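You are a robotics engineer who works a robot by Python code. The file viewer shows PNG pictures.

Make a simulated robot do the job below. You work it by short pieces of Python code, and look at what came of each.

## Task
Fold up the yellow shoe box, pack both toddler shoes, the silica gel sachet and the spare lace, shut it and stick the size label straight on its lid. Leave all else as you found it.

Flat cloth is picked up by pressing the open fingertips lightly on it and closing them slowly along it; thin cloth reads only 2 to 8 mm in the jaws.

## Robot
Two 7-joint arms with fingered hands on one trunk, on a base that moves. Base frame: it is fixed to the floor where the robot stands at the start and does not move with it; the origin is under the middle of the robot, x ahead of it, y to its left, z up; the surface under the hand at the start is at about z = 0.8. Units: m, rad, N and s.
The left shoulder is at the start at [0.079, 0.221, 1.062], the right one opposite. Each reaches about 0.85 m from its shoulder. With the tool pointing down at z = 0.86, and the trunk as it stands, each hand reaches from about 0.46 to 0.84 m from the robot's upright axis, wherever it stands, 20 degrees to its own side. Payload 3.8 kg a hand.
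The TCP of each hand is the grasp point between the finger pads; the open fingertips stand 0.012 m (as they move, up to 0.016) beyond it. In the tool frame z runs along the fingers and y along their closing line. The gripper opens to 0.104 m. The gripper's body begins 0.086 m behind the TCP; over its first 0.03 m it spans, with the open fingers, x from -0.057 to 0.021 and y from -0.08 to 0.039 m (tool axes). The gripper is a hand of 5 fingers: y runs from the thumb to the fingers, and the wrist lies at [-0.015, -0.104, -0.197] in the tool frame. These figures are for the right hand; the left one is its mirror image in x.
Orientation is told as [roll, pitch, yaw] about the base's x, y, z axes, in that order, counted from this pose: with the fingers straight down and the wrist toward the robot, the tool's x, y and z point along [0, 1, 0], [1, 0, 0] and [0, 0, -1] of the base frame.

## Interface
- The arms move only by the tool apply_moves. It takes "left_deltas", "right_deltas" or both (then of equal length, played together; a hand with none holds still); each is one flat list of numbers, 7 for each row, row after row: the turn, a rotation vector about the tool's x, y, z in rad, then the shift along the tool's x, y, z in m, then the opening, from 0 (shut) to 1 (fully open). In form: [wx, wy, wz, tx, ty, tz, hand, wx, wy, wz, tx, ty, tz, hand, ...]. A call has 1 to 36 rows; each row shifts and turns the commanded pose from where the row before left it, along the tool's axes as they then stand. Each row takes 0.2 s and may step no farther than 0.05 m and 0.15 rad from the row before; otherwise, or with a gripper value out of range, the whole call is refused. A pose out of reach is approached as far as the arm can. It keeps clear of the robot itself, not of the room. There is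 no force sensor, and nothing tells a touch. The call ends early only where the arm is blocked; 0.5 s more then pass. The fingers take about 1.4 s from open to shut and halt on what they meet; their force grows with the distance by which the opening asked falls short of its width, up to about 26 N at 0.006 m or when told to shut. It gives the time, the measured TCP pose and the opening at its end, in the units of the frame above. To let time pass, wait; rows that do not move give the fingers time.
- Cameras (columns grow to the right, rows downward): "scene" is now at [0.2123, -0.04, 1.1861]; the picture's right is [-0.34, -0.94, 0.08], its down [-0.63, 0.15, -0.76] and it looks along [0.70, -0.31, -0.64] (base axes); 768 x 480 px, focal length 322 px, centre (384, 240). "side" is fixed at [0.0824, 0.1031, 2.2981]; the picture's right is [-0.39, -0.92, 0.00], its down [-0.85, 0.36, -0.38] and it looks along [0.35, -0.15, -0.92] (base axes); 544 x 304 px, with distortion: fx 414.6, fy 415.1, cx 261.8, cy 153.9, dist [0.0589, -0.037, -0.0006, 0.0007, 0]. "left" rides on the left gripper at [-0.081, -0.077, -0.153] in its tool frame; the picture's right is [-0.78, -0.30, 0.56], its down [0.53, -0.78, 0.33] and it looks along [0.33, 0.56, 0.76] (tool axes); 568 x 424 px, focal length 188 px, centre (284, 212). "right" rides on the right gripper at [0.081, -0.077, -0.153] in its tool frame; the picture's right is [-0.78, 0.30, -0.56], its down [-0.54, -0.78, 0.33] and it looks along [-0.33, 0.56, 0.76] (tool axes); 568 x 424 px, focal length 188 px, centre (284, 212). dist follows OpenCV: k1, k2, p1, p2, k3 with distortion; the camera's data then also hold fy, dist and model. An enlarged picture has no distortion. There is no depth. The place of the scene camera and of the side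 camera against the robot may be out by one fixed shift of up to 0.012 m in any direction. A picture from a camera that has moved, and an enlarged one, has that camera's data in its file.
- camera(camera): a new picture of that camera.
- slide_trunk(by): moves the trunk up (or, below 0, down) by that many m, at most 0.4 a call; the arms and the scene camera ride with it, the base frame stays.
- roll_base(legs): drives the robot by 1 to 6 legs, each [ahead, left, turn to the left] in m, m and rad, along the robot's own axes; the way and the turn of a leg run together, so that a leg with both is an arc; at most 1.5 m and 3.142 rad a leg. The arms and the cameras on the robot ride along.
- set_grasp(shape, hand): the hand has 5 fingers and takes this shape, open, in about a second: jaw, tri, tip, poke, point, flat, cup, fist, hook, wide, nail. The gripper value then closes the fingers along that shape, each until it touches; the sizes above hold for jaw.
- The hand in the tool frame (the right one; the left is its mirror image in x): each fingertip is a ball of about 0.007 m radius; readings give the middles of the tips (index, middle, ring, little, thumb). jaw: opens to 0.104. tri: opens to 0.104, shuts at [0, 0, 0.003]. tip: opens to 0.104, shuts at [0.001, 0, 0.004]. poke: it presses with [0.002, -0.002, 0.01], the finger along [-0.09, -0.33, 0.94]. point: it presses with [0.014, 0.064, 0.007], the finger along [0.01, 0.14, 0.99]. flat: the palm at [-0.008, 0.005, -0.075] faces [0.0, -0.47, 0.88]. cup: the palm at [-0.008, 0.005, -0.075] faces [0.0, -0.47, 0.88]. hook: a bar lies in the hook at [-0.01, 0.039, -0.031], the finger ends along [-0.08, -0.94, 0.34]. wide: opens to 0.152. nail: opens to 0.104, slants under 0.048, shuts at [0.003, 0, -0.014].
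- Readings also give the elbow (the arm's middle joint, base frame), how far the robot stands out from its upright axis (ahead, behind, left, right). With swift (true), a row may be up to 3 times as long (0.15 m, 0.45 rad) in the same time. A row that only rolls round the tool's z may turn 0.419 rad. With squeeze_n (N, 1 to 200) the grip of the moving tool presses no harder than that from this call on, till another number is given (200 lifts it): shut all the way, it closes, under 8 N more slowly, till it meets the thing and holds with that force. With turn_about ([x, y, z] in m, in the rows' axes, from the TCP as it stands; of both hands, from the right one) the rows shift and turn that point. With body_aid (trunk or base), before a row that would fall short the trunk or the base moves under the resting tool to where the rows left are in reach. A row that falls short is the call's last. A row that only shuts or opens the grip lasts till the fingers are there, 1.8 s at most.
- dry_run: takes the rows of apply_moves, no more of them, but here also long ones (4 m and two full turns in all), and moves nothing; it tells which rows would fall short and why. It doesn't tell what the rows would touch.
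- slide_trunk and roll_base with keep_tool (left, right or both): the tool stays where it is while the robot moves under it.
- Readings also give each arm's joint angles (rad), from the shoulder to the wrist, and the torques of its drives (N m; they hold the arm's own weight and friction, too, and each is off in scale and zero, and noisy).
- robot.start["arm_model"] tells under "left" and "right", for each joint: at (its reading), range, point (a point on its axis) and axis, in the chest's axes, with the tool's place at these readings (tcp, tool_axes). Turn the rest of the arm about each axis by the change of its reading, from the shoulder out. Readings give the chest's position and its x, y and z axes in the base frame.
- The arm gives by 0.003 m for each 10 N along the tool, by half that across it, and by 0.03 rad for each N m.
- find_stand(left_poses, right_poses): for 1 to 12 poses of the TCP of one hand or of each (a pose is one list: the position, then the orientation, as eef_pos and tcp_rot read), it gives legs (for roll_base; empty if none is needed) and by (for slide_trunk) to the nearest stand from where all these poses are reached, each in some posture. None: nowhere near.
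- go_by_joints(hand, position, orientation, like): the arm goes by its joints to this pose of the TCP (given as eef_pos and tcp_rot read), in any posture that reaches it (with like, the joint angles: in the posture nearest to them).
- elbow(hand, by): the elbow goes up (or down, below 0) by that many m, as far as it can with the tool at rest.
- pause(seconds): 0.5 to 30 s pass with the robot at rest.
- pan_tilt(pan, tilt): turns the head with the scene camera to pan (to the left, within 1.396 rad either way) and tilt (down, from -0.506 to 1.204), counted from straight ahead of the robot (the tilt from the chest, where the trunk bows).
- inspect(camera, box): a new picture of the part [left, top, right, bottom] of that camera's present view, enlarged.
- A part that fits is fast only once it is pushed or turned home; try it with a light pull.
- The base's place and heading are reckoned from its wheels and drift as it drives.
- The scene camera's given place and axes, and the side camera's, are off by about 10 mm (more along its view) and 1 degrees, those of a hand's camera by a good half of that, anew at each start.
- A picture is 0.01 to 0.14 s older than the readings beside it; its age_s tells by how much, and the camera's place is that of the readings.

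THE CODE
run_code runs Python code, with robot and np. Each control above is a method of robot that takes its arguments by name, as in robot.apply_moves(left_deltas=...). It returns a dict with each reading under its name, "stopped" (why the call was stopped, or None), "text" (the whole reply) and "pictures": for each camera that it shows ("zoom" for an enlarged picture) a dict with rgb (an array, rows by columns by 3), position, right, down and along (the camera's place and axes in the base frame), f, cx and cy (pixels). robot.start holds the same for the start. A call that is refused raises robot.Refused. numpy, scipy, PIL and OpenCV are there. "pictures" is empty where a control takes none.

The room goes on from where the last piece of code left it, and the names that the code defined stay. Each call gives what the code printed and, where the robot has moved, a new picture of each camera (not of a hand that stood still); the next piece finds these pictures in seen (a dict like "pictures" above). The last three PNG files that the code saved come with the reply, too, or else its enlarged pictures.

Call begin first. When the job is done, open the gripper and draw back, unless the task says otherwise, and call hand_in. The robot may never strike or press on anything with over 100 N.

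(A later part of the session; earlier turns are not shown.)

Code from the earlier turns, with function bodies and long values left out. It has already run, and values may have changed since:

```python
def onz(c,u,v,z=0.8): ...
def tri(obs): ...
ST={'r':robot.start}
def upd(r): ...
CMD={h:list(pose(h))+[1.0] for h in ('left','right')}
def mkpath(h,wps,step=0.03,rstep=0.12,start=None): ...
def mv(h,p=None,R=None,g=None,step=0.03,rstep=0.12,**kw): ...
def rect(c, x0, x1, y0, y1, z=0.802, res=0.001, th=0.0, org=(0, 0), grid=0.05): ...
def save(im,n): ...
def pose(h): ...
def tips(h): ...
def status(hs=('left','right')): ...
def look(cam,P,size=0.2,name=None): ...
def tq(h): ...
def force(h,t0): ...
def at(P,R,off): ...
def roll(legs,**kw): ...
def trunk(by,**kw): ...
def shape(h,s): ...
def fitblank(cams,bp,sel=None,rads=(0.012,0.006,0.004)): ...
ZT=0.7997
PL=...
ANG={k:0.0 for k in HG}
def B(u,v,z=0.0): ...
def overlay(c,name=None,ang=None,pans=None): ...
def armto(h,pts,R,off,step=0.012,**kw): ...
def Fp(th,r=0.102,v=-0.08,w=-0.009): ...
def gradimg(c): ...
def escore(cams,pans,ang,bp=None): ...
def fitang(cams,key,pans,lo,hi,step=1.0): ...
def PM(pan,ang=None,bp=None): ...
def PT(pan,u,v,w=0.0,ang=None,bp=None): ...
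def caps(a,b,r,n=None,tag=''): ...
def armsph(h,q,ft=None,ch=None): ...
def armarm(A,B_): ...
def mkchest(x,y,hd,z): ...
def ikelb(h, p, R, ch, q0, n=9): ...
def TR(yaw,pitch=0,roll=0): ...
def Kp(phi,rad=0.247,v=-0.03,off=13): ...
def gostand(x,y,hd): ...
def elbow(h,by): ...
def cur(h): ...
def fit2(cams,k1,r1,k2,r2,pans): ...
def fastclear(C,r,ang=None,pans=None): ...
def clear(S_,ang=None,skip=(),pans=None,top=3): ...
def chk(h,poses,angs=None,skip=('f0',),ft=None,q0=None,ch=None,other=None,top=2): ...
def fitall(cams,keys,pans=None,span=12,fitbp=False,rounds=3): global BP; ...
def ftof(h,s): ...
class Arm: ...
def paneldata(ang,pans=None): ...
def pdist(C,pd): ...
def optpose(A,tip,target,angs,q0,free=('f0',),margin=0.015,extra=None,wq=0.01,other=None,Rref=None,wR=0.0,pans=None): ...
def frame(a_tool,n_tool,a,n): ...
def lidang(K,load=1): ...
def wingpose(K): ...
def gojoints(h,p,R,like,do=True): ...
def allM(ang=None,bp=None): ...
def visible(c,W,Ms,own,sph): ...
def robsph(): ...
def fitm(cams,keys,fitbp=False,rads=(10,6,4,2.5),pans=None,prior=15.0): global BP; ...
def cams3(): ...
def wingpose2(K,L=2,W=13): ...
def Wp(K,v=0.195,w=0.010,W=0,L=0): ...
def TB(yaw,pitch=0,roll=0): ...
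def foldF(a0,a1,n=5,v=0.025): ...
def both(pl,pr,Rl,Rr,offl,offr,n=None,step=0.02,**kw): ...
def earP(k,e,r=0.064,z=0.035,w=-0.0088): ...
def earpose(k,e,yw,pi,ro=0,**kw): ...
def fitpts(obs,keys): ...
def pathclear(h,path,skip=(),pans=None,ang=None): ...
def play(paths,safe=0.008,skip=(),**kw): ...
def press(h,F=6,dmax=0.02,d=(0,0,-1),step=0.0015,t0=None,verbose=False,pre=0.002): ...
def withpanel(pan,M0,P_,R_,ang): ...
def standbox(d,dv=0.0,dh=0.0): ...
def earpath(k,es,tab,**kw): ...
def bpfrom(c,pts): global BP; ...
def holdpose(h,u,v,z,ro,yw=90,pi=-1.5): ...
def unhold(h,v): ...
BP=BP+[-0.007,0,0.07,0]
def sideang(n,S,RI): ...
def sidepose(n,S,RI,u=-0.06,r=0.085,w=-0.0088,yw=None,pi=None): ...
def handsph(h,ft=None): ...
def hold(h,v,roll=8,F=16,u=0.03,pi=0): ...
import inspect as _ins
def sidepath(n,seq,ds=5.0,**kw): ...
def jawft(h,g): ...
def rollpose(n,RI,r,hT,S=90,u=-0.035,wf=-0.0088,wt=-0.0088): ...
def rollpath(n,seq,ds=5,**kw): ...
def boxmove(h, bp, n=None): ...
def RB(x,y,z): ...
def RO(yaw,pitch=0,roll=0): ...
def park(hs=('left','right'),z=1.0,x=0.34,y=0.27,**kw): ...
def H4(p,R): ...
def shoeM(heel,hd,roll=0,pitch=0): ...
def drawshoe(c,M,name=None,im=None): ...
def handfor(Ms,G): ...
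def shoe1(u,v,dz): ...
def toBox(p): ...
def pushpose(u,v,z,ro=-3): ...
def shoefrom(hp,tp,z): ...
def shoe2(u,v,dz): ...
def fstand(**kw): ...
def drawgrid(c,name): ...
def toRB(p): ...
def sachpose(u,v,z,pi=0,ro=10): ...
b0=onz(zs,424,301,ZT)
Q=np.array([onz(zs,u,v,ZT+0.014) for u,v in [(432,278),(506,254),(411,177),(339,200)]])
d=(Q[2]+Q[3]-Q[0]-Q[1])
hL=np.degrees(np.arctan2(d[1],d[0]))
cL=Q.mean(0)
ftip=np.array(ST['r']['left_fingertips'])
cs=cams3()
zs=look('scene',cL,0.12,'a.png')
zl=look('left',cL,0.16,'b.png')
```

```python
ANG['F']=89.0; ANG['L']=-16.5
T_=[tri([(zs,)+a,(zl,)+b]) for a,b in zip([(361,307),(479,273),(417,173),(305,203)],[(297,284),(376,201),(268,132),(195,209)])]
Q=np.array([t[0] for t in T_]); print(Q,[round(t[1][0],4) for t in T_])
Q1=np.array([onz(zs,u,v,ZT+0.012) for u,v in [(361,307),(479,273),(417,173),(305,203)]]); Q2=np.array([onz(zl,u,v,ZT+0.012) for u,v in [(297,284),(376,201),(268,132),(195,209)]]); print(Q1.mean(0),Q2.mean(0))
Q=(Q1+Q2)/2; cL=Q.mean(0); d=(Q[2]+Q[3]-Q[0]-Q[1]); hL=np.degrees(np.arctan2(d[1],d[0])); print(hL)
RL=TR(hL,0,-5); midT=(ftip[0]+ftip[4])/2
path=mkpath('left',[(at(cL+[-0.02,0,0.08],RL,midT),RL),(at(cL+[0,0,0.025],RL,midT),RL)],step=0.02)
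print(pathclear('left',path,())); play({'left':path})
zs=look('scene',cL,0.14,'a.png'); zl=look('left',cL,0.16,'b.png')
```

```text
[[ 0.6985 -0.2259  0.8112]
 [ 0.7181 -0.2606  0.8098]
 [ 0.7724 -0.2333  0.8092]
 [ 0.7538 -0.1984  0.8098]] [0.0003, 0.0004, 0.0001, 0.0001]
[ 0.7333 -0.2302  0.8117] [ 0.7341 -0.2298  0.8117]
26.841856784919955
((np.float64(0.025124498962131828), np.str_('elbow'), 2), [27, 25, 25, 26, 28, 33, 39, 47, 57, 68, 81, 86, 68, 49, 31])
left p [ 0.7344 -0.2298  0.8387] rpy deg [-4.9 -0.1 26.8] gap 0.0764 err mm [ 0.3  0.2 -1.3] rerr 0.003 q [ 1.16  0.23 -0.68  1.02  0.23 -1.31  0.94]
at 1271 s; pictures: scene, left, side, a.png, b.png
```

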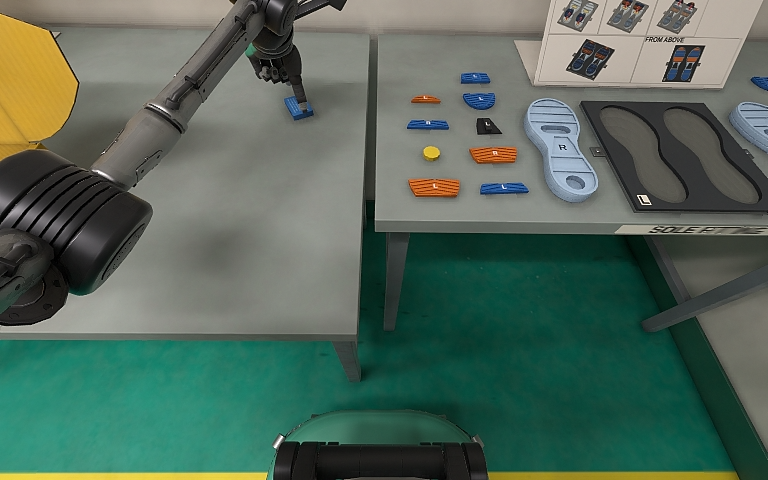

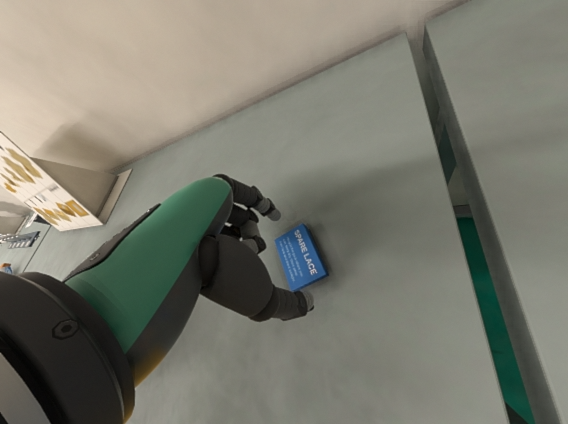

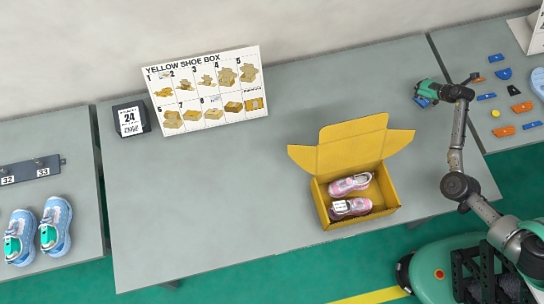

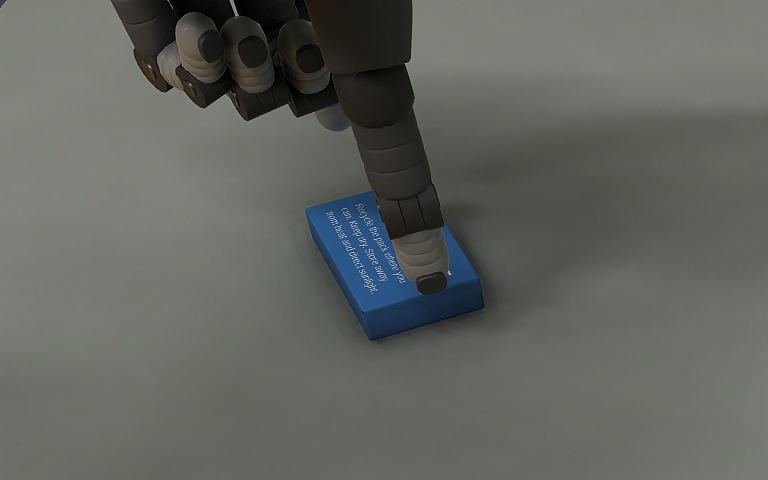

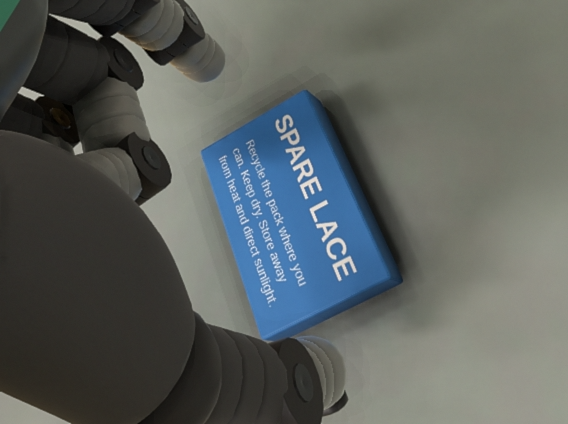

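```python
Q2=np.array([onz(zl,u,v,ZT+0.012) for u,v in [(263,340),(392,277),(306,89),(201,151)]]); c2=Q2.mean(0); print(c2,cL)
c3=(c2+cL)/2
play({'left':mkpath('left',[(at(c3+[0,0,0.002],RL,midT),RL)],step=0.008)},safe=None)
t_=press('left',1.5,dmax=0.009,step=0.0015,pre=0.001,verbose=True); print(tips('left')[[0,4]])
pc=CMD['left'][0]+[0,0,0.0012]
mv('left',pc,safe=None,quiet=True)
mv('left',g=0.0,safe=None,squeeze_n=6); upd(robot.pause(seconds=0.7)); status(['left'])
play({'left':mkpath('left',[(pc+[0,0,0.025],None,0.0,0.005)])},safe=None); upd(robot.pause(seconds=0.5)); print(np.array(ST['r']['left_fingertips']))
zs=look('scene',cL+[0,0,0.02],0.14,'a.png'); zl=look('left',cL+[0,0,0.025],0.16,'b.png')
```

```text
[ 0.7353 -0.2298  0.8117] [ 0.7337 -0.23    0.8117]
left p [ 0.7364 -0.2294  0.8166] rpy deg [-5.  -0.1 26.8] gap 0.0764 err mm [ 1.5  0.5 -0.4] rerr 0.001 q [ 1.15  0.22 -0.72  0.97  0.24 -1.25  0.96]
0.0015 [ 1.4  0.4 -0.4] [ 0.6  0.2 -0.7]
0.003 [ 0.1 -0.4 -0.3] [ 0.3  0.1 -0.6]
0.0045 [ 0.2 -0.5 -1.3] [ 1.  -0.  -0.6]
0.006 [ 0.3 -0.4  0. ] [0.7 0.6 1.1]
0.0075 [ 0.6 -0.5  1.2] [0.  0.1 3.6]
press left s 0.0075 p [ 0.7355 -0.2303  0.8097] err [ 0.6 -0.5  1.2] f [0.  0.1 3.6]
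[[ 0.7747 -0.2104  0.8054]
 [ 0.6943 -0.2516  0.8066]]
left p [ 0.7359 -0.2293  0.8117] rpy deg [-5.  -0.1 26.8] gap 0.0593 err mm [1.  0.6 2. ] rerr 0.001 q [ 1.15  0.22 -0.72  0.96  0.24 -1.24  0.96]
left p [ 0.7359 -0.2292  0.8117] rpy deg [-5.   0.1 26.8] gap 0.0553 err mm [1.  0.7 2. ] rerr 0.001 q [ 1.15  0.22 -0.71  0.96  0.24 -1.24  0.96]
left p [ 0.7354 -0.2304  0.8343] rpy deg [-5.   0.1 26.8] gap 0.0538 err mm [ 0.5 -0.5 -0.4] rerr 0.001 q [ 1.17  0.23 -0.7   1.    0.25 -1.3   0.95]
[[ 0.0004  0.0325  0.0042]
 [ 0.0086 -0.0025 -0.0598]
 [ 0.0249 -0.0044 -0.0649]
 [ 0.0373 -0.0046 -0.0705]
 [-0.0001 -0.0371  0.0034]]
at 1279 s; pictures: scene, left, side, a.png, b.png
```

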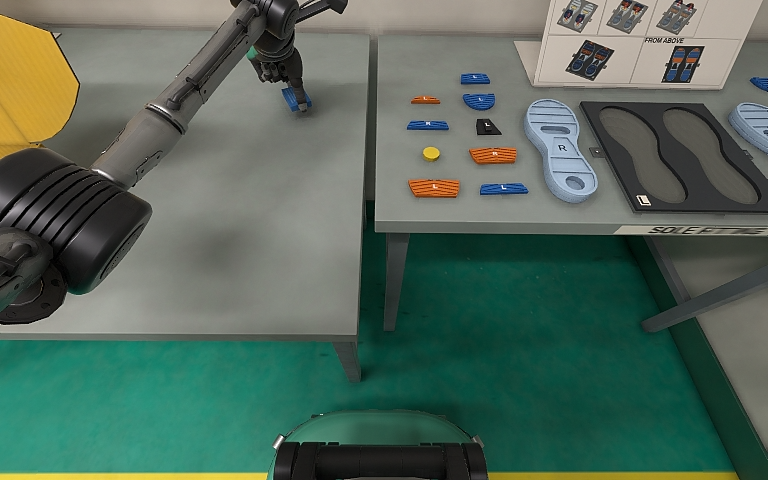

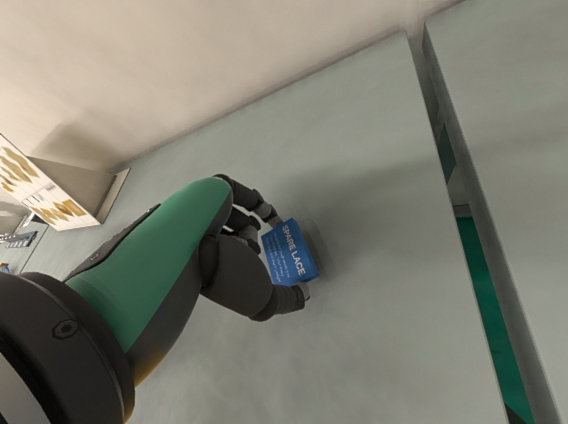

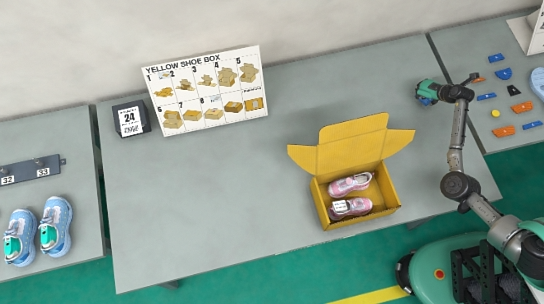

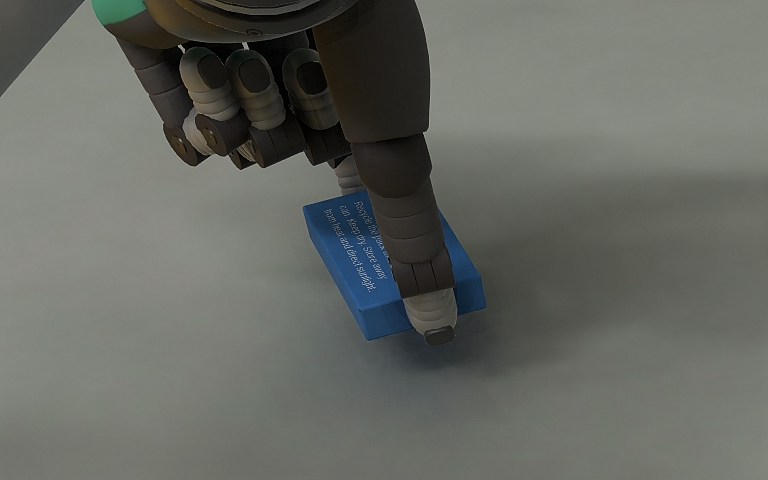

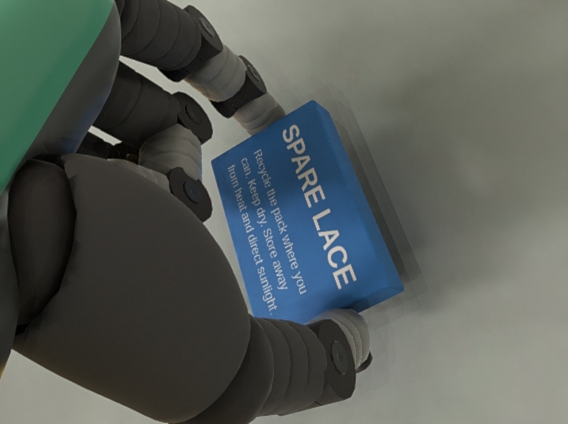

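```python
p_,R_=pose('left'); zt=ZT+0.012+(p_[2]-0.8117)
a_,b_,c_q=[onz(zl,u,v,zt) for u,v in [(316,100),(211,160),(380,276)]]
cen=(b_+c_q)/2-[0,0,0.006]; midL=R_.T@(cen-p_); d=a_-c_q; print(midL,np.degrees(np.arctan2(d[1],d[0])),np.linalg.norm(a_-b_),np.linalg.norm(d))
play({'left':mkpath('left',[(pc+[-0.03,-0.01,0.08],RL),(np.array([0.62,-0.25,0.96]),TR(10,0,-5))],step=0.02,rstep=0.06)})
gostand(-0.13,-0.40,0); trunk(0.06)
play({'left':mkpath('left',[(RB(0.49,0.14,0.99),RO(0,0,-5))],step=0.02,rstep=0.08)})
gostand(-0.115,-0.05,0)
cs=cams3(); fitm(cs,['F','K','L','Sr'],True,rads=(16,10,6,4,2.5)); status(['left'])
zl=look('left',B(-0.02,-0.08,0.03),0.24,'b.png')
```

```text
[0.0025 0.0003 0.0058] 24.369340311061165 0.039933287587150645 0.05507545691734308
left p [ 0.62   -0.2486  0.9592] rpy deg [-4.8 -0.1 10.1] gap 0.0536 err mm [ 0.   1.4 -0.8] rerr 0.004 q [ 1.07  0.46 -0.59  1.73  0.49 -1.7   0.79]
base [-0.1331 -0.4001 -0.0009] None
chest [-0.1335 -0.3995  1.1934] None {}
left p [ 0.3562 -0.2604  0.9899] rpy deg [-4.8 -0.4  0. ] gap 0.0542 err mm [-0.9  0.1 -0.1] rerr 0.008 q [ 0.6   0.42 -0.36  2.16  0.4  -1.81  0.61]
base [-0.1132 -0.0451 -0.0059] None
{'F': '89.6±0.2', 'K': '89.1±0.2', 'L': '-16.4±0.2', 'Sr': '89.9±0.1'} BP [0.4084 0.1744 0.015 ] n 1802 med 0.36
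left p [0.3768 0.0876 0.9914] rpy deg [-4.8 -0.2 -0.3] gap 0.0535 err mm [0. 0. 0.] rerr 0.0 q [ 0.61  0.42 -0.36  2.16  0.4  -1.81  0.61]
at 1290 s; pictures: scene, right, left, side, b.png
```

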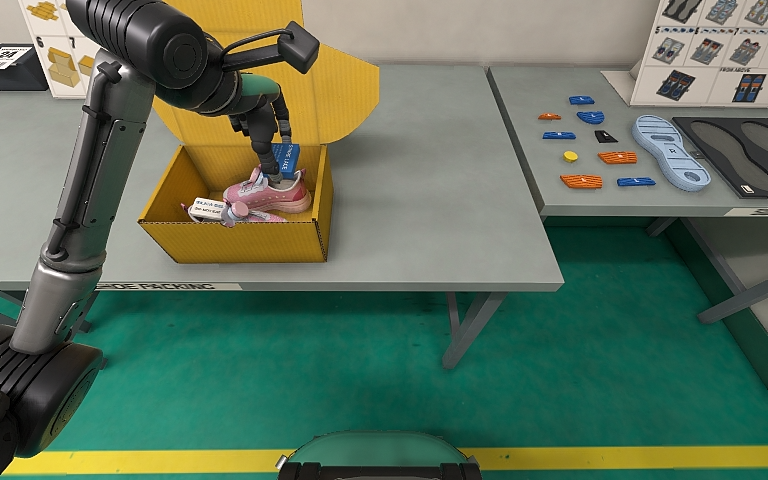

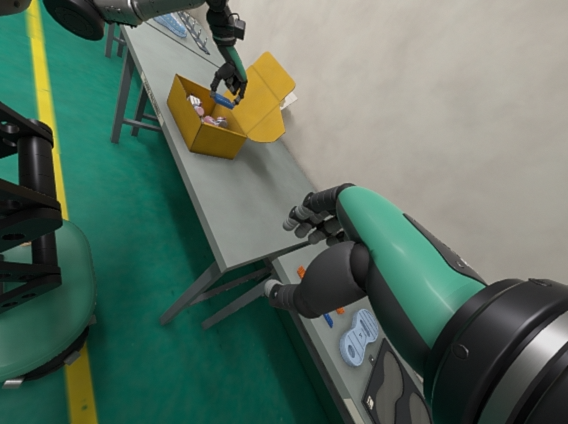

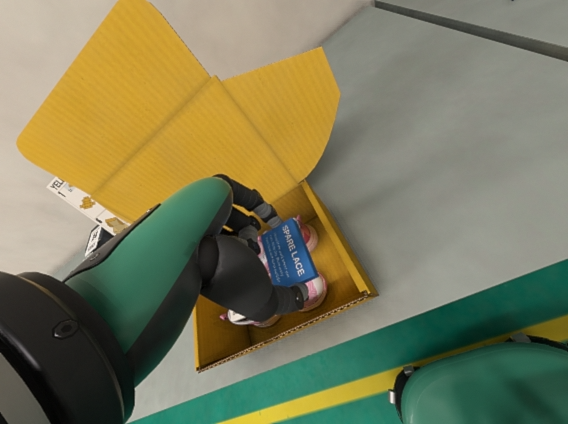

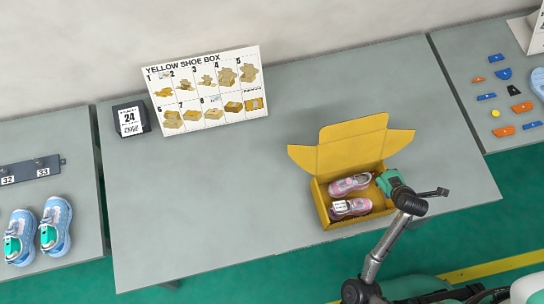

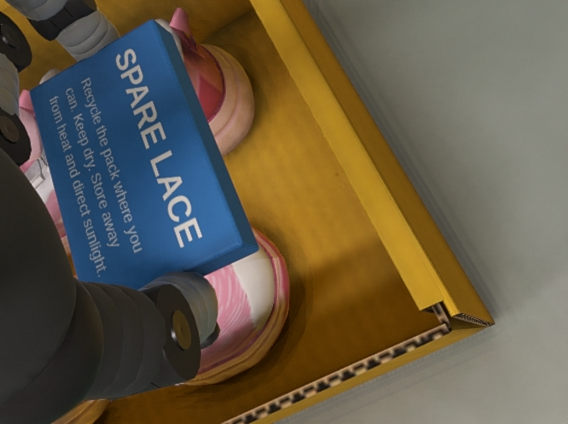

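```python
p_,R_=pose('left')
zs=look('scene',p_,0.12,'a.png'); zr=look('right',p_,0.12,'c.png')
im=rect(zl,-0.10,0.09,-0.135,-0.03,z=ZT+0.028,res=0.0003,th=BP[2],org=BP[:2],grid=0.01); save(im,'b.png')
print(toBox(onz(zl,420,311,ZT+0.1195)),toBox(onz(zl,250,2,ZT+0.1195)))
```

```text
[-0.082  -0.1212  0.1201] [ 0.0253 -0.1209  0.1201]
at 1290 s; pictures: a.png, c.png, b.png
```

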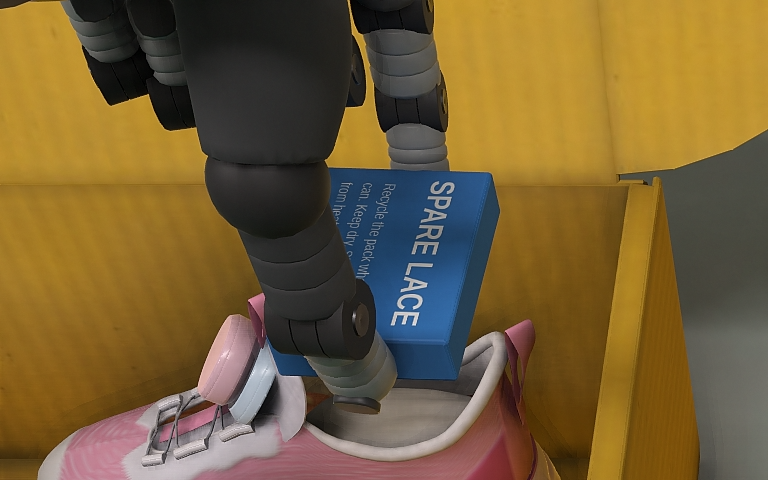

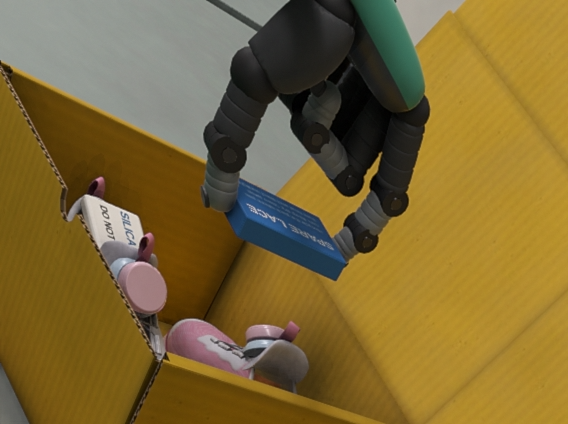

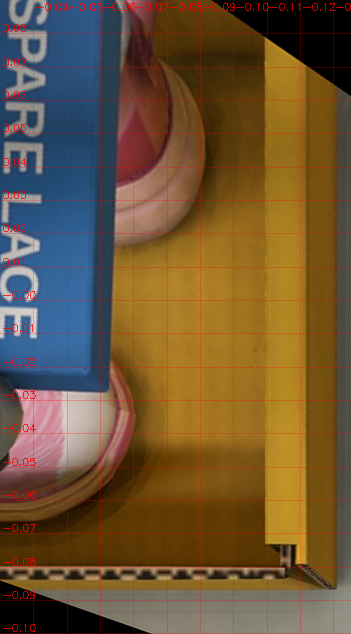

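```python
nr=tri([(zs,447,340),(zl,240,238),(zr,246,217)]); fr=tri([(zs,492,173),(zl,152,20),(zr,346,262)]); print(nr,fr)
nr2=tri([(zs,458,379),(zl,258,250),(zr,240,238)]); print(nr2)
d=fr[0]-nr[0]; print(np.linalg.norm(d),np.degrees(np.arctan2(d[1],d[0])),np.degrees(np.arcsin(d[2]/np.linalg.norm(d))))
cen=(nr[0]+fr[0])/2+[0,0.02,-0.006]; midL=R_.T@(cen-p_); print(midL)
def lacepose(u,v,z,pi=7,ro=-5,yw=0): R=TB(yw,pi,ro); return at(B(u,v,z),R,midL),R
chk('left',[lacepose(-0.018,-0.094,z) for z in (0.14,0.10,0.06,0.03,0.015)],skip=(),top=4)
```

```text
(array([0.3473, 0.0697, 0.9884]), [0.0004903291111758238, 0.0004235042899788487, 0.0008587035027314909]) (array([0.4052, 0.0682, 0.9895]), [0.00025330701541101126, 0.0002464681016801002, 0.0001940034352780561])
(array([0.3472, 0.0695, 0.9775]), [5.8528327230031855e-05, 0.0009042712359645659, 0.0008683126247270473])
0.05791981334808097 -1.4281963692114377 1.0427260196931198
[ 0.002  -0.0006  0.0083]
0 e0 [ 0.62  0.37 -0.41  1.99  0.4  -1.79  0.61] [('f0/Rr', 26), ('f0/Ir', 26), ('f0/Sr', 31), ('th/Rr', 32)] 
1 e0 [ 0.54  0.39 -0.43  1.96  0.37 -1.68  0.61] [('th/Ir', 16), ('th/Rr', 17), ('f0/Kr', 17), ('f0/Ir', 18)] 
2 e0 [ 0.48  0.4  -0.45  1.92  0.34 -1.58  0.61] [('th0/F', 8), ('th0/Rr', 14), ('th0/Ir', 14), ('th/F', 14)] 
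3 e0 [ 0.43  0.4  -0.46  1.88  0.31 -1.49  0.61] [('th0/F', 7), ('th0/Ir', 13), ('th/F', 13), ('palm/Rr', 14)] 
4 e0 [ 0.41  0.4  -0.47  1.86  0.3  -1.45  0.61] [('f0/base', 5), ('f0/table', 7), ('th0/F', 7), ('palm/Ir', 12)]
at 1290 s; pictures: none, as the robot has not moved
```

```python
path=mkpath('left',[lacepose(-0.02,-0.094,0.15,yw=1),lacepose(-0.02,-0.094,0.05,yw=1)],step=0.012,rstep=0.04)
play({'left':path},safe=0.002)
zl=look('left',B(-0.02,-0.08,0.04),0.2,'a.png')
t_=press('left',1.8,dmax=0.038,step=0.003,pre=0.001,verbose=True)
p_,R_=pose('left'); print(toBox(p_+R_@midL))
zl=look('left',B(-0.02,-0.08,0.03),0.2,'b.png')
```

```text
left p [0.3914 0.0794 0.8565] rpy deg [-5.2  6.9  1.7] gap 0.0536 err mm [-0.1  0.5 -1.5] rerr 0.004 q [ 0.45  0.4  -0.45  1.92  0.32 -1.55  0.62]
0.003 [-0.5 -0.5 -0.9] [ 0.5 -0.1 -0.8]
0.006 [ 0.9  1.4 -0.1] [ 0.8 -0.1 -1.1]
0.009 [ 1.  -0.   0.8] [ 0.7 -0.  -0.9]
0.012 [ 1.2 -0.1  0.3] [ 0.2 -0.  -0.2]
0.015 [1.4 0.4 1.1] [ 0.9 -0.1 -1.4]
0.018 [ 0.2  0.3 -0.4] [ 0.7 -0.  -1. ]
0.021 [ 0.5  0.1 -2.1] [ 0.3 -0.  -0.5]
0.024 [0.5 0.6 0.5] [ 0.1  0.1 -0.3]
0.027 [ 1.2  0.7 -0.2] [ 0.4  0.  -0.7]
0.03 [ 0.8  0.6 -1. ] [ 1.2 -0.1 -1.7]
0.033 [ 1.   1.5 -0.8] [ 0.4  0.1 -0.7]
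0.036 [-0.3  0.8 -0.8] [ 0.8 -0.1 -1.4]
0.038 [ 1.3  0.5 -1. ] [ 1.1 -0.3 -0.9]
press left s 0.038 p [0.3928 0.0794 0.818 ] err [ 1.3  0.5 -1. ] f [ 1.1 -0.3 -0.9]
[-0.0187 -0.0935  0.0106]
at 1301 s; pictures: scene, left, side, a.png, b.png
```

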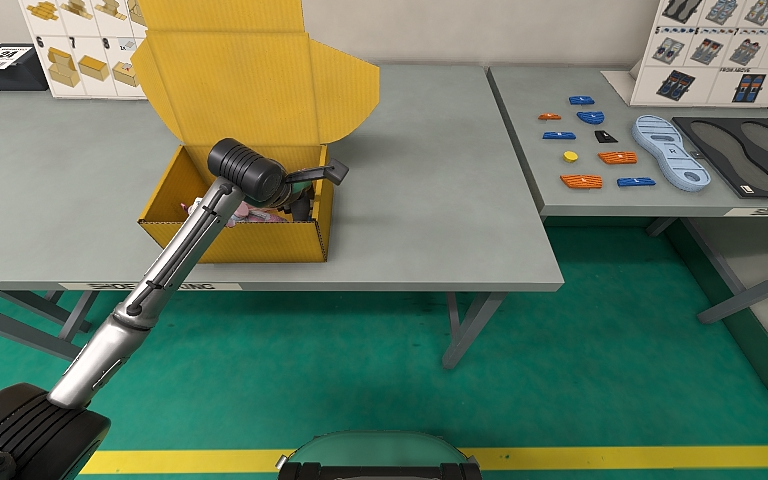

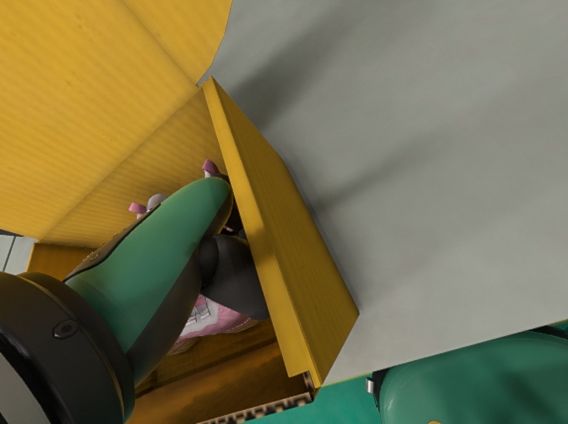

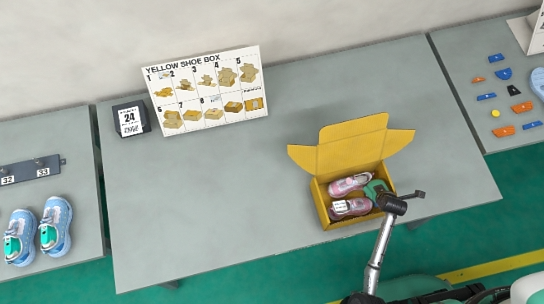

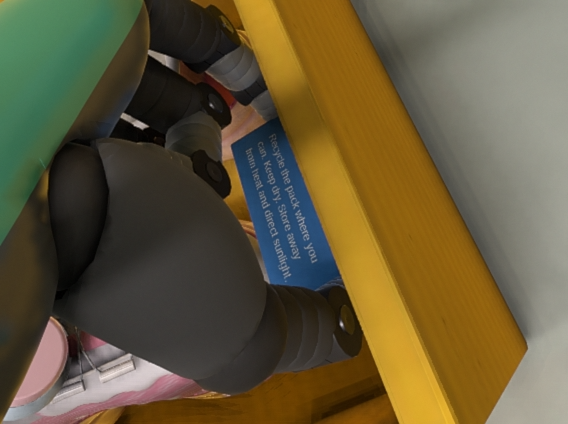

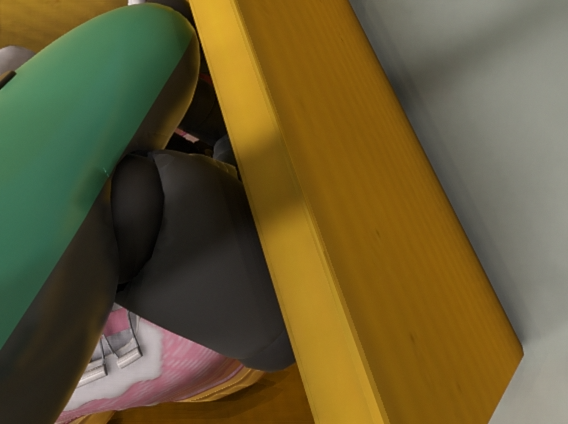

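```python
p_=CMD['left'][0]+[0,0.005,0.0]
play({'left':mkpath('left',[(p_,None)],step=0.002)},safe=None); print(force('left',t_))
mv('left',g=0.64,safe=None,quiet=True,squeeze_n=200); upd(robot.pause(seconds=0.8)); status(['left'])
play({'left':mkpath('left',[(p_+[0,-0.002,0.02],None,None,0.006),(p_+[0,-0.003,0.10],None,None,0.015),(p_+[0,-0.003,0.18],None,None,0.02)])},safe=None)
zl=look('left',B(0,-0.04,0.03),0.3,'b.png')
im=rect(zl,-0.10,0.09,-0.135,-0.03,z=ZT+0.014,res=0.0003,th=BP[2],org=BP[:2],grid=0.01); save(im,'a.png')
```

```text
left p [0.3935 0.0839 0.8197] rpy deg [-5.3  6.8  1.5] gap 0.0548 err mm [2.  0.  0.7] rerr 0.008 q [ 0.4   0.4  -0.46  1.86  0.3  -1.44  0.61]
[ 0.8743 -0.3542 -0.375 ]
left p [0.3925 0.0834 0.8177] rpy deg [-5.2  6.8  1.5] gap 0.0664 err mm [ 1.1 -0.6 -1.3] rerr 0.008 q [ 0.4   0.4  -0.46  1.86  0.29 -1.44  0.61]
left p [0.3921 0.082  0.9986] rpy deg [-5.2  6.9  1.6] gap 0.0674 err mm [ 0.6  1.  -0.4] rerr 0.006 q [ 0.73  0.34 -0.37  2.    0.43 -1.92  0.61]
at 1308 s; pictures: scene, left, side, b.png, a.png
```

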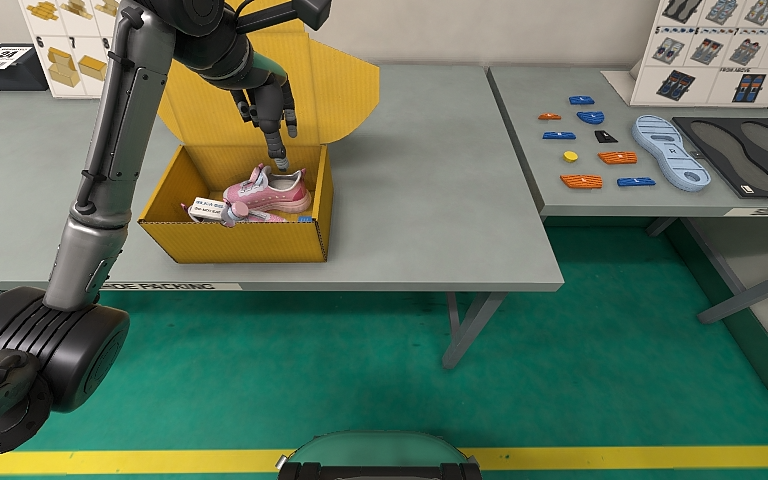

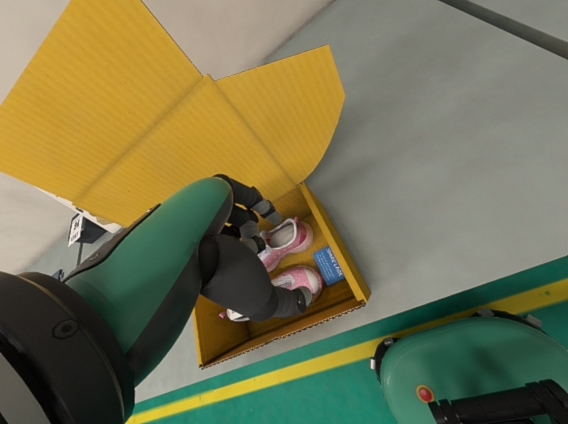

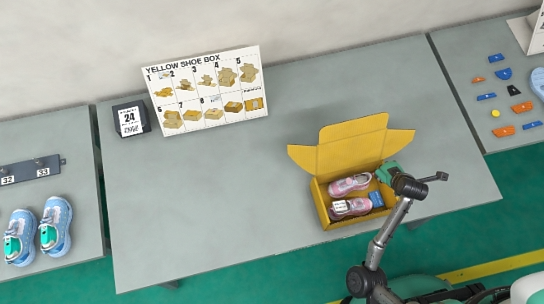

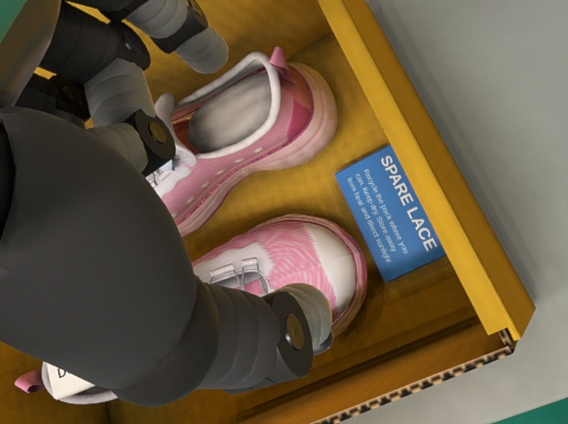

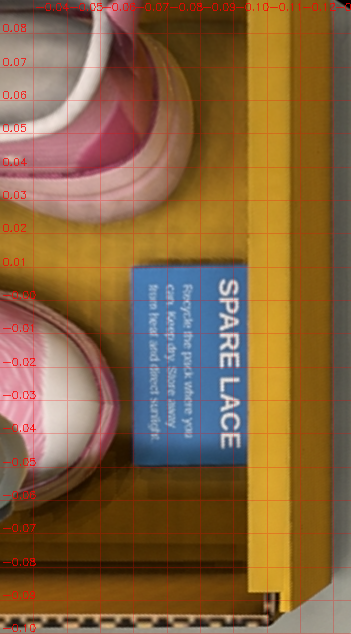

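```python
park(['left'],z=1.04,x=0.36,y=0.27)
standbox(0.47,0.0)
park(['right'],z=1.06,x=0.36,y=0.30)
cs=cams3(); fitm(cs,['F','K','L','T','Sr','Sl','Wl','Wr'],True,rads=(16,10,6,4,2.5)); overlay(cs[0],'o.png')
for k in ('Wl','T','L'): print(k,np.round(np.array(PL[k][0] if isinstance(PL[k],tuple) else PL[k]),4).tolist() if not isinstance(PL[k],dict) else PL[k])
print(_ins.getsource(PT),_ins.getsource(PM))
```

```text
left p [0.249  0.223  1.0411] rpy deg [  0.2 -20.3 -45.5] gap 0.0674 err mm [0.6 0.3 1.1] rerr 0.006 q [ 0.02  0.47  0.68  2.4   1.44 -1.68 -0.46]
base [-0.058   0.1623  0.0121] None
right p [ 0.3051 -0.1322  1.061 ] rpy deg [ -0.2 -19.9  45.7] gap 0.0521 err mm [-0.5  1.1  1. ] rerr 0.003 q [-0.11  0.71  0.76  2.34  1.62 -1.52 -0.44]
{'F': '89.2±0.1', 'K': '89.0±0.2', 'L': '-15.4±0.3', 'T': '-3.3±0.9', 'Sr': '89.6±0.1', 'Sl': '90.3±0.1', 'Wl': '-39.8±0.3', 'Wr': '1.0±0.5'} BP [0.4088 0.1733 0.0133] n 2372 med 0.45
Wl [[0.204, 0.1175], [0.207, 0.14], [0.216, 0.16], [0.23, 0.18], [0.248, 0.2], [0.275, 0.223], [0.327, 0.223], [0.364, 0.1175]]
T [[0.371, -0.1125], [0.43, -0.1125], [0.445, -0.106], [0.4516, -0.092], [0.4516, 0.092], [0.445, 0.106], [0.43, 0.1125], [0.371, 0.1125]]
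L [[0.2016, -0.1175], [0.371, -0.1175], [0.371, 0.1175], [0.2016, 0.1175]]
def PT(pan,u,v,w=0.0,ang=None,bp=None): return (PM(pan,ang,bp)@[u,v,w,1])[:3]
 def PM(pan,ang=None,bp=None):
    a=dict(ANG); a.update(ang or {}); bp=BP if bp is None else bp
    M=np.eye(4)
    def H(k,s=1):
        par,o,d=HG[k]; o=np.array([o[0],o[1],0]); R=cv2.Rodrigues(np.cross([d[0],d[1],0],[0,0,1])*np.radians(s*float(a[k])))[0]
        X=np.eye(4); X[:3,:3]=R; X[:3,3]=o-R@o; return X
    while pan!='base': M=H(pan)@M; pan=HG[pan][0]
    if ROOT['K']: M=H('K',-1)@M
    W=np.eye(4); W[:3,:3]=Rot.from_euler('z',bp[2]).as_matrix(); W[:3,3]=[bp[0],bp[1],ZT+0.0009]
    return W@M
at 1314 s; pictures: scene, right, left, side, o.png
```

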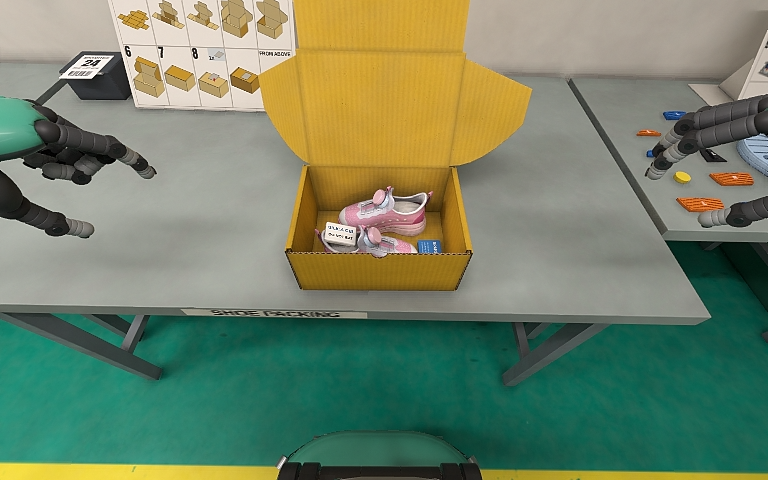

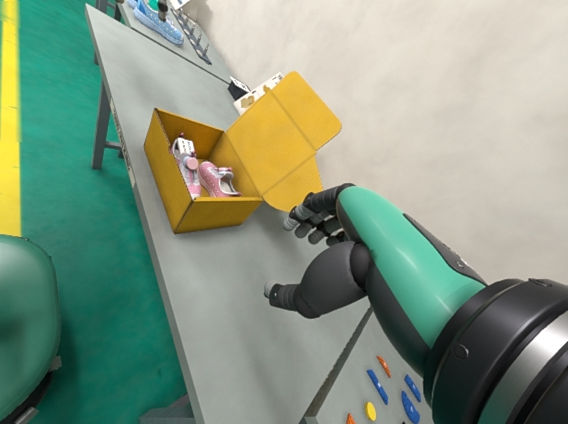

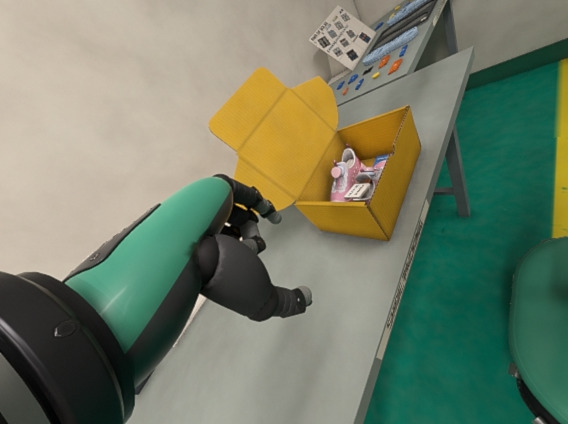

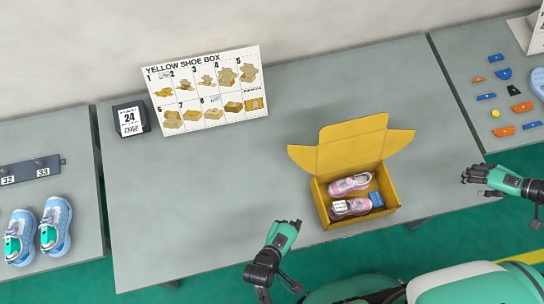

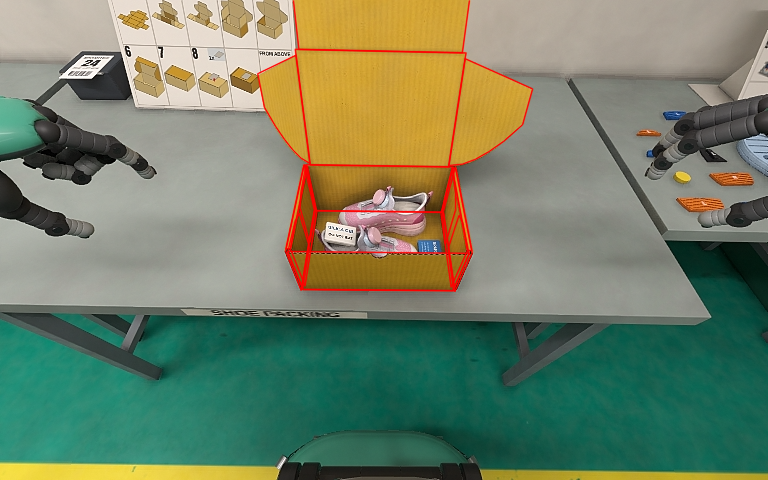

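```python
shape('right','tri'); mv('right',g=0.35,quiet=True); upd(robot.pause(seconds=1.0)); ftr35=np.array(ST['r']['right_fingertips']); print(ftr35)
ftr0=ftr35.copy(); ftr0[[0,1],1]=0.009; ftr0[4,1]=-0.009
def tuckpose(L,T,phi=35,r=0.052,v=-0.088,back=0.0,lag=0):
    M=PM('T',{'L':L,'T':T}); P=(M@[0.371+r,v,0,1])[:3]
    M=PM('T',{'L':L,'T':T+lag}); e=M[:3,0]; vv=M[:3,1]; n=-M[:3,2]; ph=np.radians(phi)
    z=np.cos(ph)*vv-np.sin(ph)*e; R=np.c_[np.cross(n,z),n,z]
    return P-z*(0.003+back),R
for phi in (20,40):
    print('phi',phi)
    chk('right',[tuckpose(-15.4,-3,phi,back=b) for b in (0.08,0.04,0)],skip=(),ft=ftr35,top=2,q0=[0.8,0.8,0,1.8,1.5,0,0])
    seq=[(-15,0),(-15,25),(-14,50),(-12,80),(-10,110)]
    chk('right',[tuckpose(L,T,phi) for L,T in seq],[{'L':L,'T':T} for L,T in seq],skip=('f0','f1','th'),ft=ftr0,top=2,q0=[0.8,0.8,0,1.8,1.5,0,0])
```

```text
[[ 0.0091  0.0246  0.0038]
 [-0.0095  0.0243  0.0039]
 [-0.0242 -0.0073 -0.0558]
 [-0.0359 -0.0082 -0.0622]
 [ 0.0002 -0.0258  0.003 ]]
phi 20
0 e0 [ 1.07  0.49 -0.21  1.3   1.38 -1.42  0.93] [('th/T', 50), ('f1/T', 50)] 
1 e0 [ 1.02  0.45 -0.24  1.38  1.33 -1.37  0.99] [('f0/T', 19), ('th/T', 19)] 
2 e0 [ 0.98  0.41 -0.28  1.44  1.28 -1.32  1.04] [('f1/T', 15), ('f0/T', 15)] 
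0 e0 [ 0.92  0.33 -0.18  1.49  1.19 -1.35  0.99] [('f2/T', 18), ('th0/T', 20)] 
1 e0 [ 0.69  0.34 -0.1   1.73  1.22 -1.08  0.65] [('f2/T', 18), ('th0/T', 20)] 
2 e0 [ 0.48  0.27 -0.03  1.83  1.45 -0.84  0.05] [('f2/T', 18), ('th0/T', 20)] 
3 e0 [ 0.37  0.07  0.1   1.72  1.9  -0.98 -0.92] [('f2/T', 18), ('th0/T', 20)] 
4 e0 [ 0.49 -0.04  0.2   1.38  2.14 -1.43 -1.64] [('f2/T', 18), ('th0/T', 20)] 
phi 40
0 e0 [ 1.38  0.42 -0.4   1.08  1.24 -1.61  0.8 ] [('f0/T', 48), ('th/T', 48)] 
1 e0 [ 1.29  0.41 -0.42  1.2   1.22 -1.57  0.87] [('f0/T', 18), ('th/T', 18)] 
2 e0 [ 1.21  0.39 -0.44  1.3   1.19 -1.52  0.93] [('f1/T', 15), ('f0/T', 15)] 
0 e0 [ 1.14  0.36 -0.35  1.37  1.1  -1.54  0.91] [('f2/T', 19), ('th0/T', 19)] 
1 e0 [ 0.85  0.45 -0.27  1.78  1.01 -1.23  0.78] [('f2/T', 19), ('th0/T', 19)] 
2 e0 [ 0.53  0.49 -0.2   2.02  0.96 -0.79  0.49] [('f2/T', 19), ('th0/T', 19)] 
3 e0 [ 0.58  0.98 -0.73  2.    1.17  0.29  0.19] [('f2/T', 19), ('th0/T', 19)] 
4 e0 [ 0.68  0.85 -0.97  1.65  0.67  0.95  0.23] [('f2/T', 19), ('th0/T', 19)]
at 1318 s; pictures: scene, right, side
```

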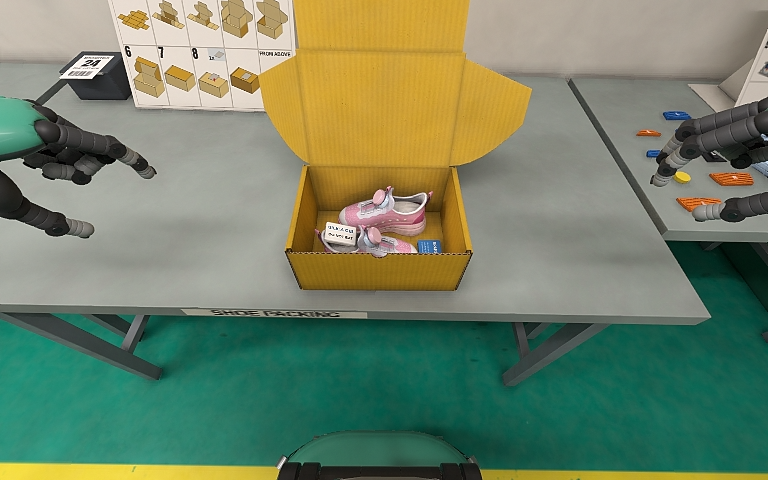

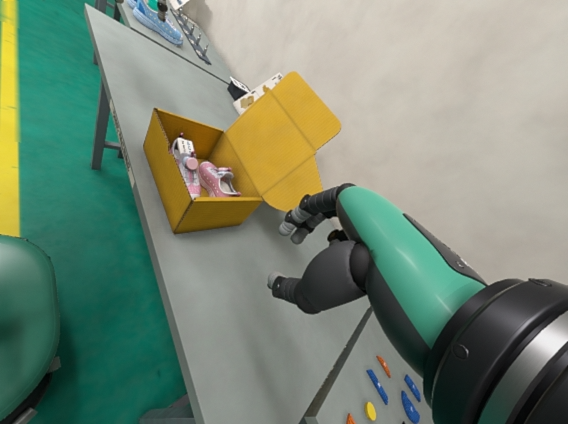

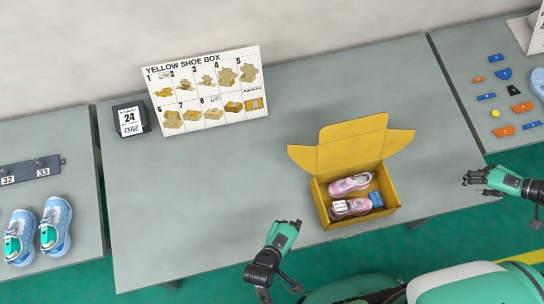

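```python
PH=20
path=mkpath('right',[tuckpose(-15.4,-3,PH,back=0.10)+(0.45,)],step=0.025,rstep=0.1)
print(pathclear('right',path,())); play({'right':path})
cs=cams3(); fitm(cs,['L','T'],False,rads=(6,4,2.5),pans=['L','T'])
zr=look('right',PT('T',0.41,-0.09),0.25); overlay(zr,'a.png')
```

```text
((np.float64(0.06766822806695938), np.str_('f0'), 14), [191, 174, 158, 141, 126, 112, 99, 88, 80, 74, 70, 70, 73, 70, 67, 68])
right p [ 0.5756 -0.0092  1.1619] rpy deg [70.  19.4  0.5] gap 0.0459 err mm [-1.1  0.1  1.5] rerr 0.004 q [ 1.14  0.62 -0.38  1.25  1.56 -1.34  0.91]
{'L': '-14.7±0.1', 'T': '-5.2±0.5'} BP [0.4088 0.1733 0.0133] n 424 med 0.5
at 1322 s; pictures: scene, right, side, a.png
```

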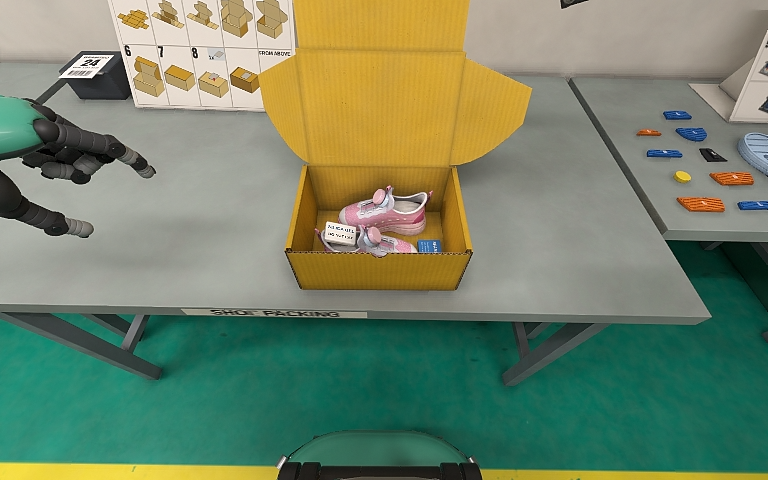

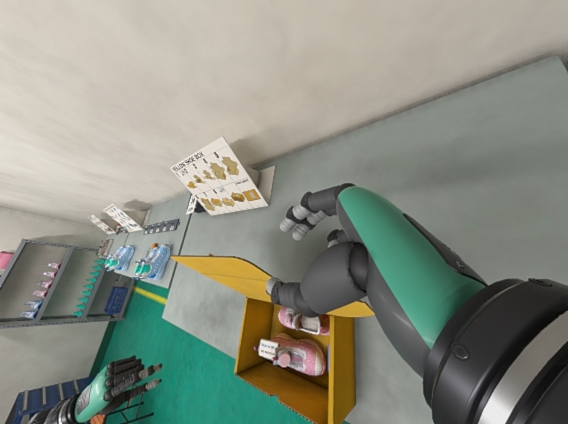

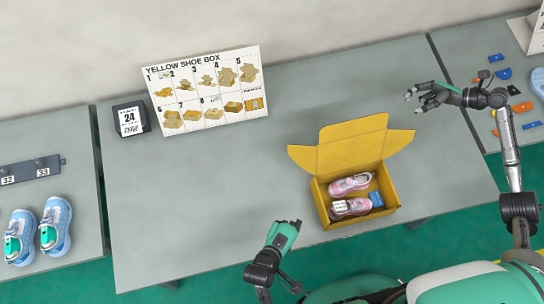

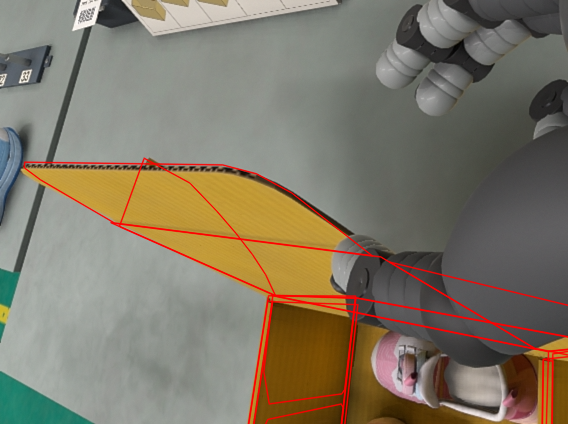

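```python
upd(robot.pan_tilt(pan=0,tilt=0.62))
L0,T0=ANG['L'],ANG['T']
play({'right':mkpath('right',[tuckpose(L0,T0,PH,back=0.04),tuckpose(L0,T0,PH)],step=0.015)},safe=0.004)
tR=tq('right')
mv('right',g=0.0,safe=None,squeeze_n=200); upd(robot.pause(seconds=0.7)); status(['right']); print(np.array(ST['r']['right_fingertips']))
def tuckpath(seq,ds=4,**kw):
    out=[]
    for a,b in zip(seq[:-1],seq[1:]):
        a=np.array(a,float);b=np.array(b,float); m=max(1,int(np.ceil(np.abs(b-a).max()/ds)))
        for t in np.linspace(0,1,m+1)[1:]:
            L_,T_,lg=a+(b-a)*t; out.append(tuckpose(L_,T_,PH,lag=lg,**kw))
    return out
play({'right':mkpath('right',tuckpath([(L0,T0,0),(L0+2,10,8),(L0+2,45,10)]))},safe=None); print(force('right',tR))
cs=cams3(); ANG.update(L=L0+2,T=45); fitm(cs,['L','T','K'],True,rads=(14,10,6,4,2.5)); overlay(cs[0],'o.png')
```

```text
right p [0.5633 0.0843 1.1279] rpy deg [69.7 20.9  0.5] gap 0.0459 err mm [ 0.1 -0.2 -0.4] rerr 0.006 q [ 1.05  0.54 -0.46  1.43  1.43 -1.22  1.09]
right p [0.5637 0.084  1.1291] rpy deg [69.8 20.9  0.5] gap 0.0001 err mm [ 0.6 -0.5  0.8] rerr 0.005 q [ 1.05  0.54 -0.46  1.43  1.43 -1.22  1.1 ]
right p [0.5632 0.0832 1.1283] rpy deg [69.8 20.9  0.5] gap 0.0001 err mm [ 0.1 -1.3 -0. ] rerr 0.005 q [ 1.05  0.54 -0.46  1.43  1.43 -1.22  1.09]
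[[ 0.0065  0.0033  0.0035]
 [-0.0093  0.005   0.0045]
 [-0.025  -0.0062 -0.0648]
 [-0.0371 -0.0058 -0.0704]
 [ 0.0003 -0.0084  0.0033]]
right p [0.5101 0.0827 1.1293] rpy deg [ 70.1 -41.4   0.2] gap 0.0001 err mm [-0.7 -1.1  3.8] rerr 0.008 q [ 0.48  0.45 -0.16  1.82  1.7  -0.63 -0.12]
[ 4.0971  2.1543 10.3553]
{'L': '-6.1±0.2', 'T': '25.9±0.3', 'K': '88.8±0.1'} BP [0.4103 0.1744 0.0253] n 1828 med 0.05
at 1332 s; pictures: scene, right, side, o.png
```

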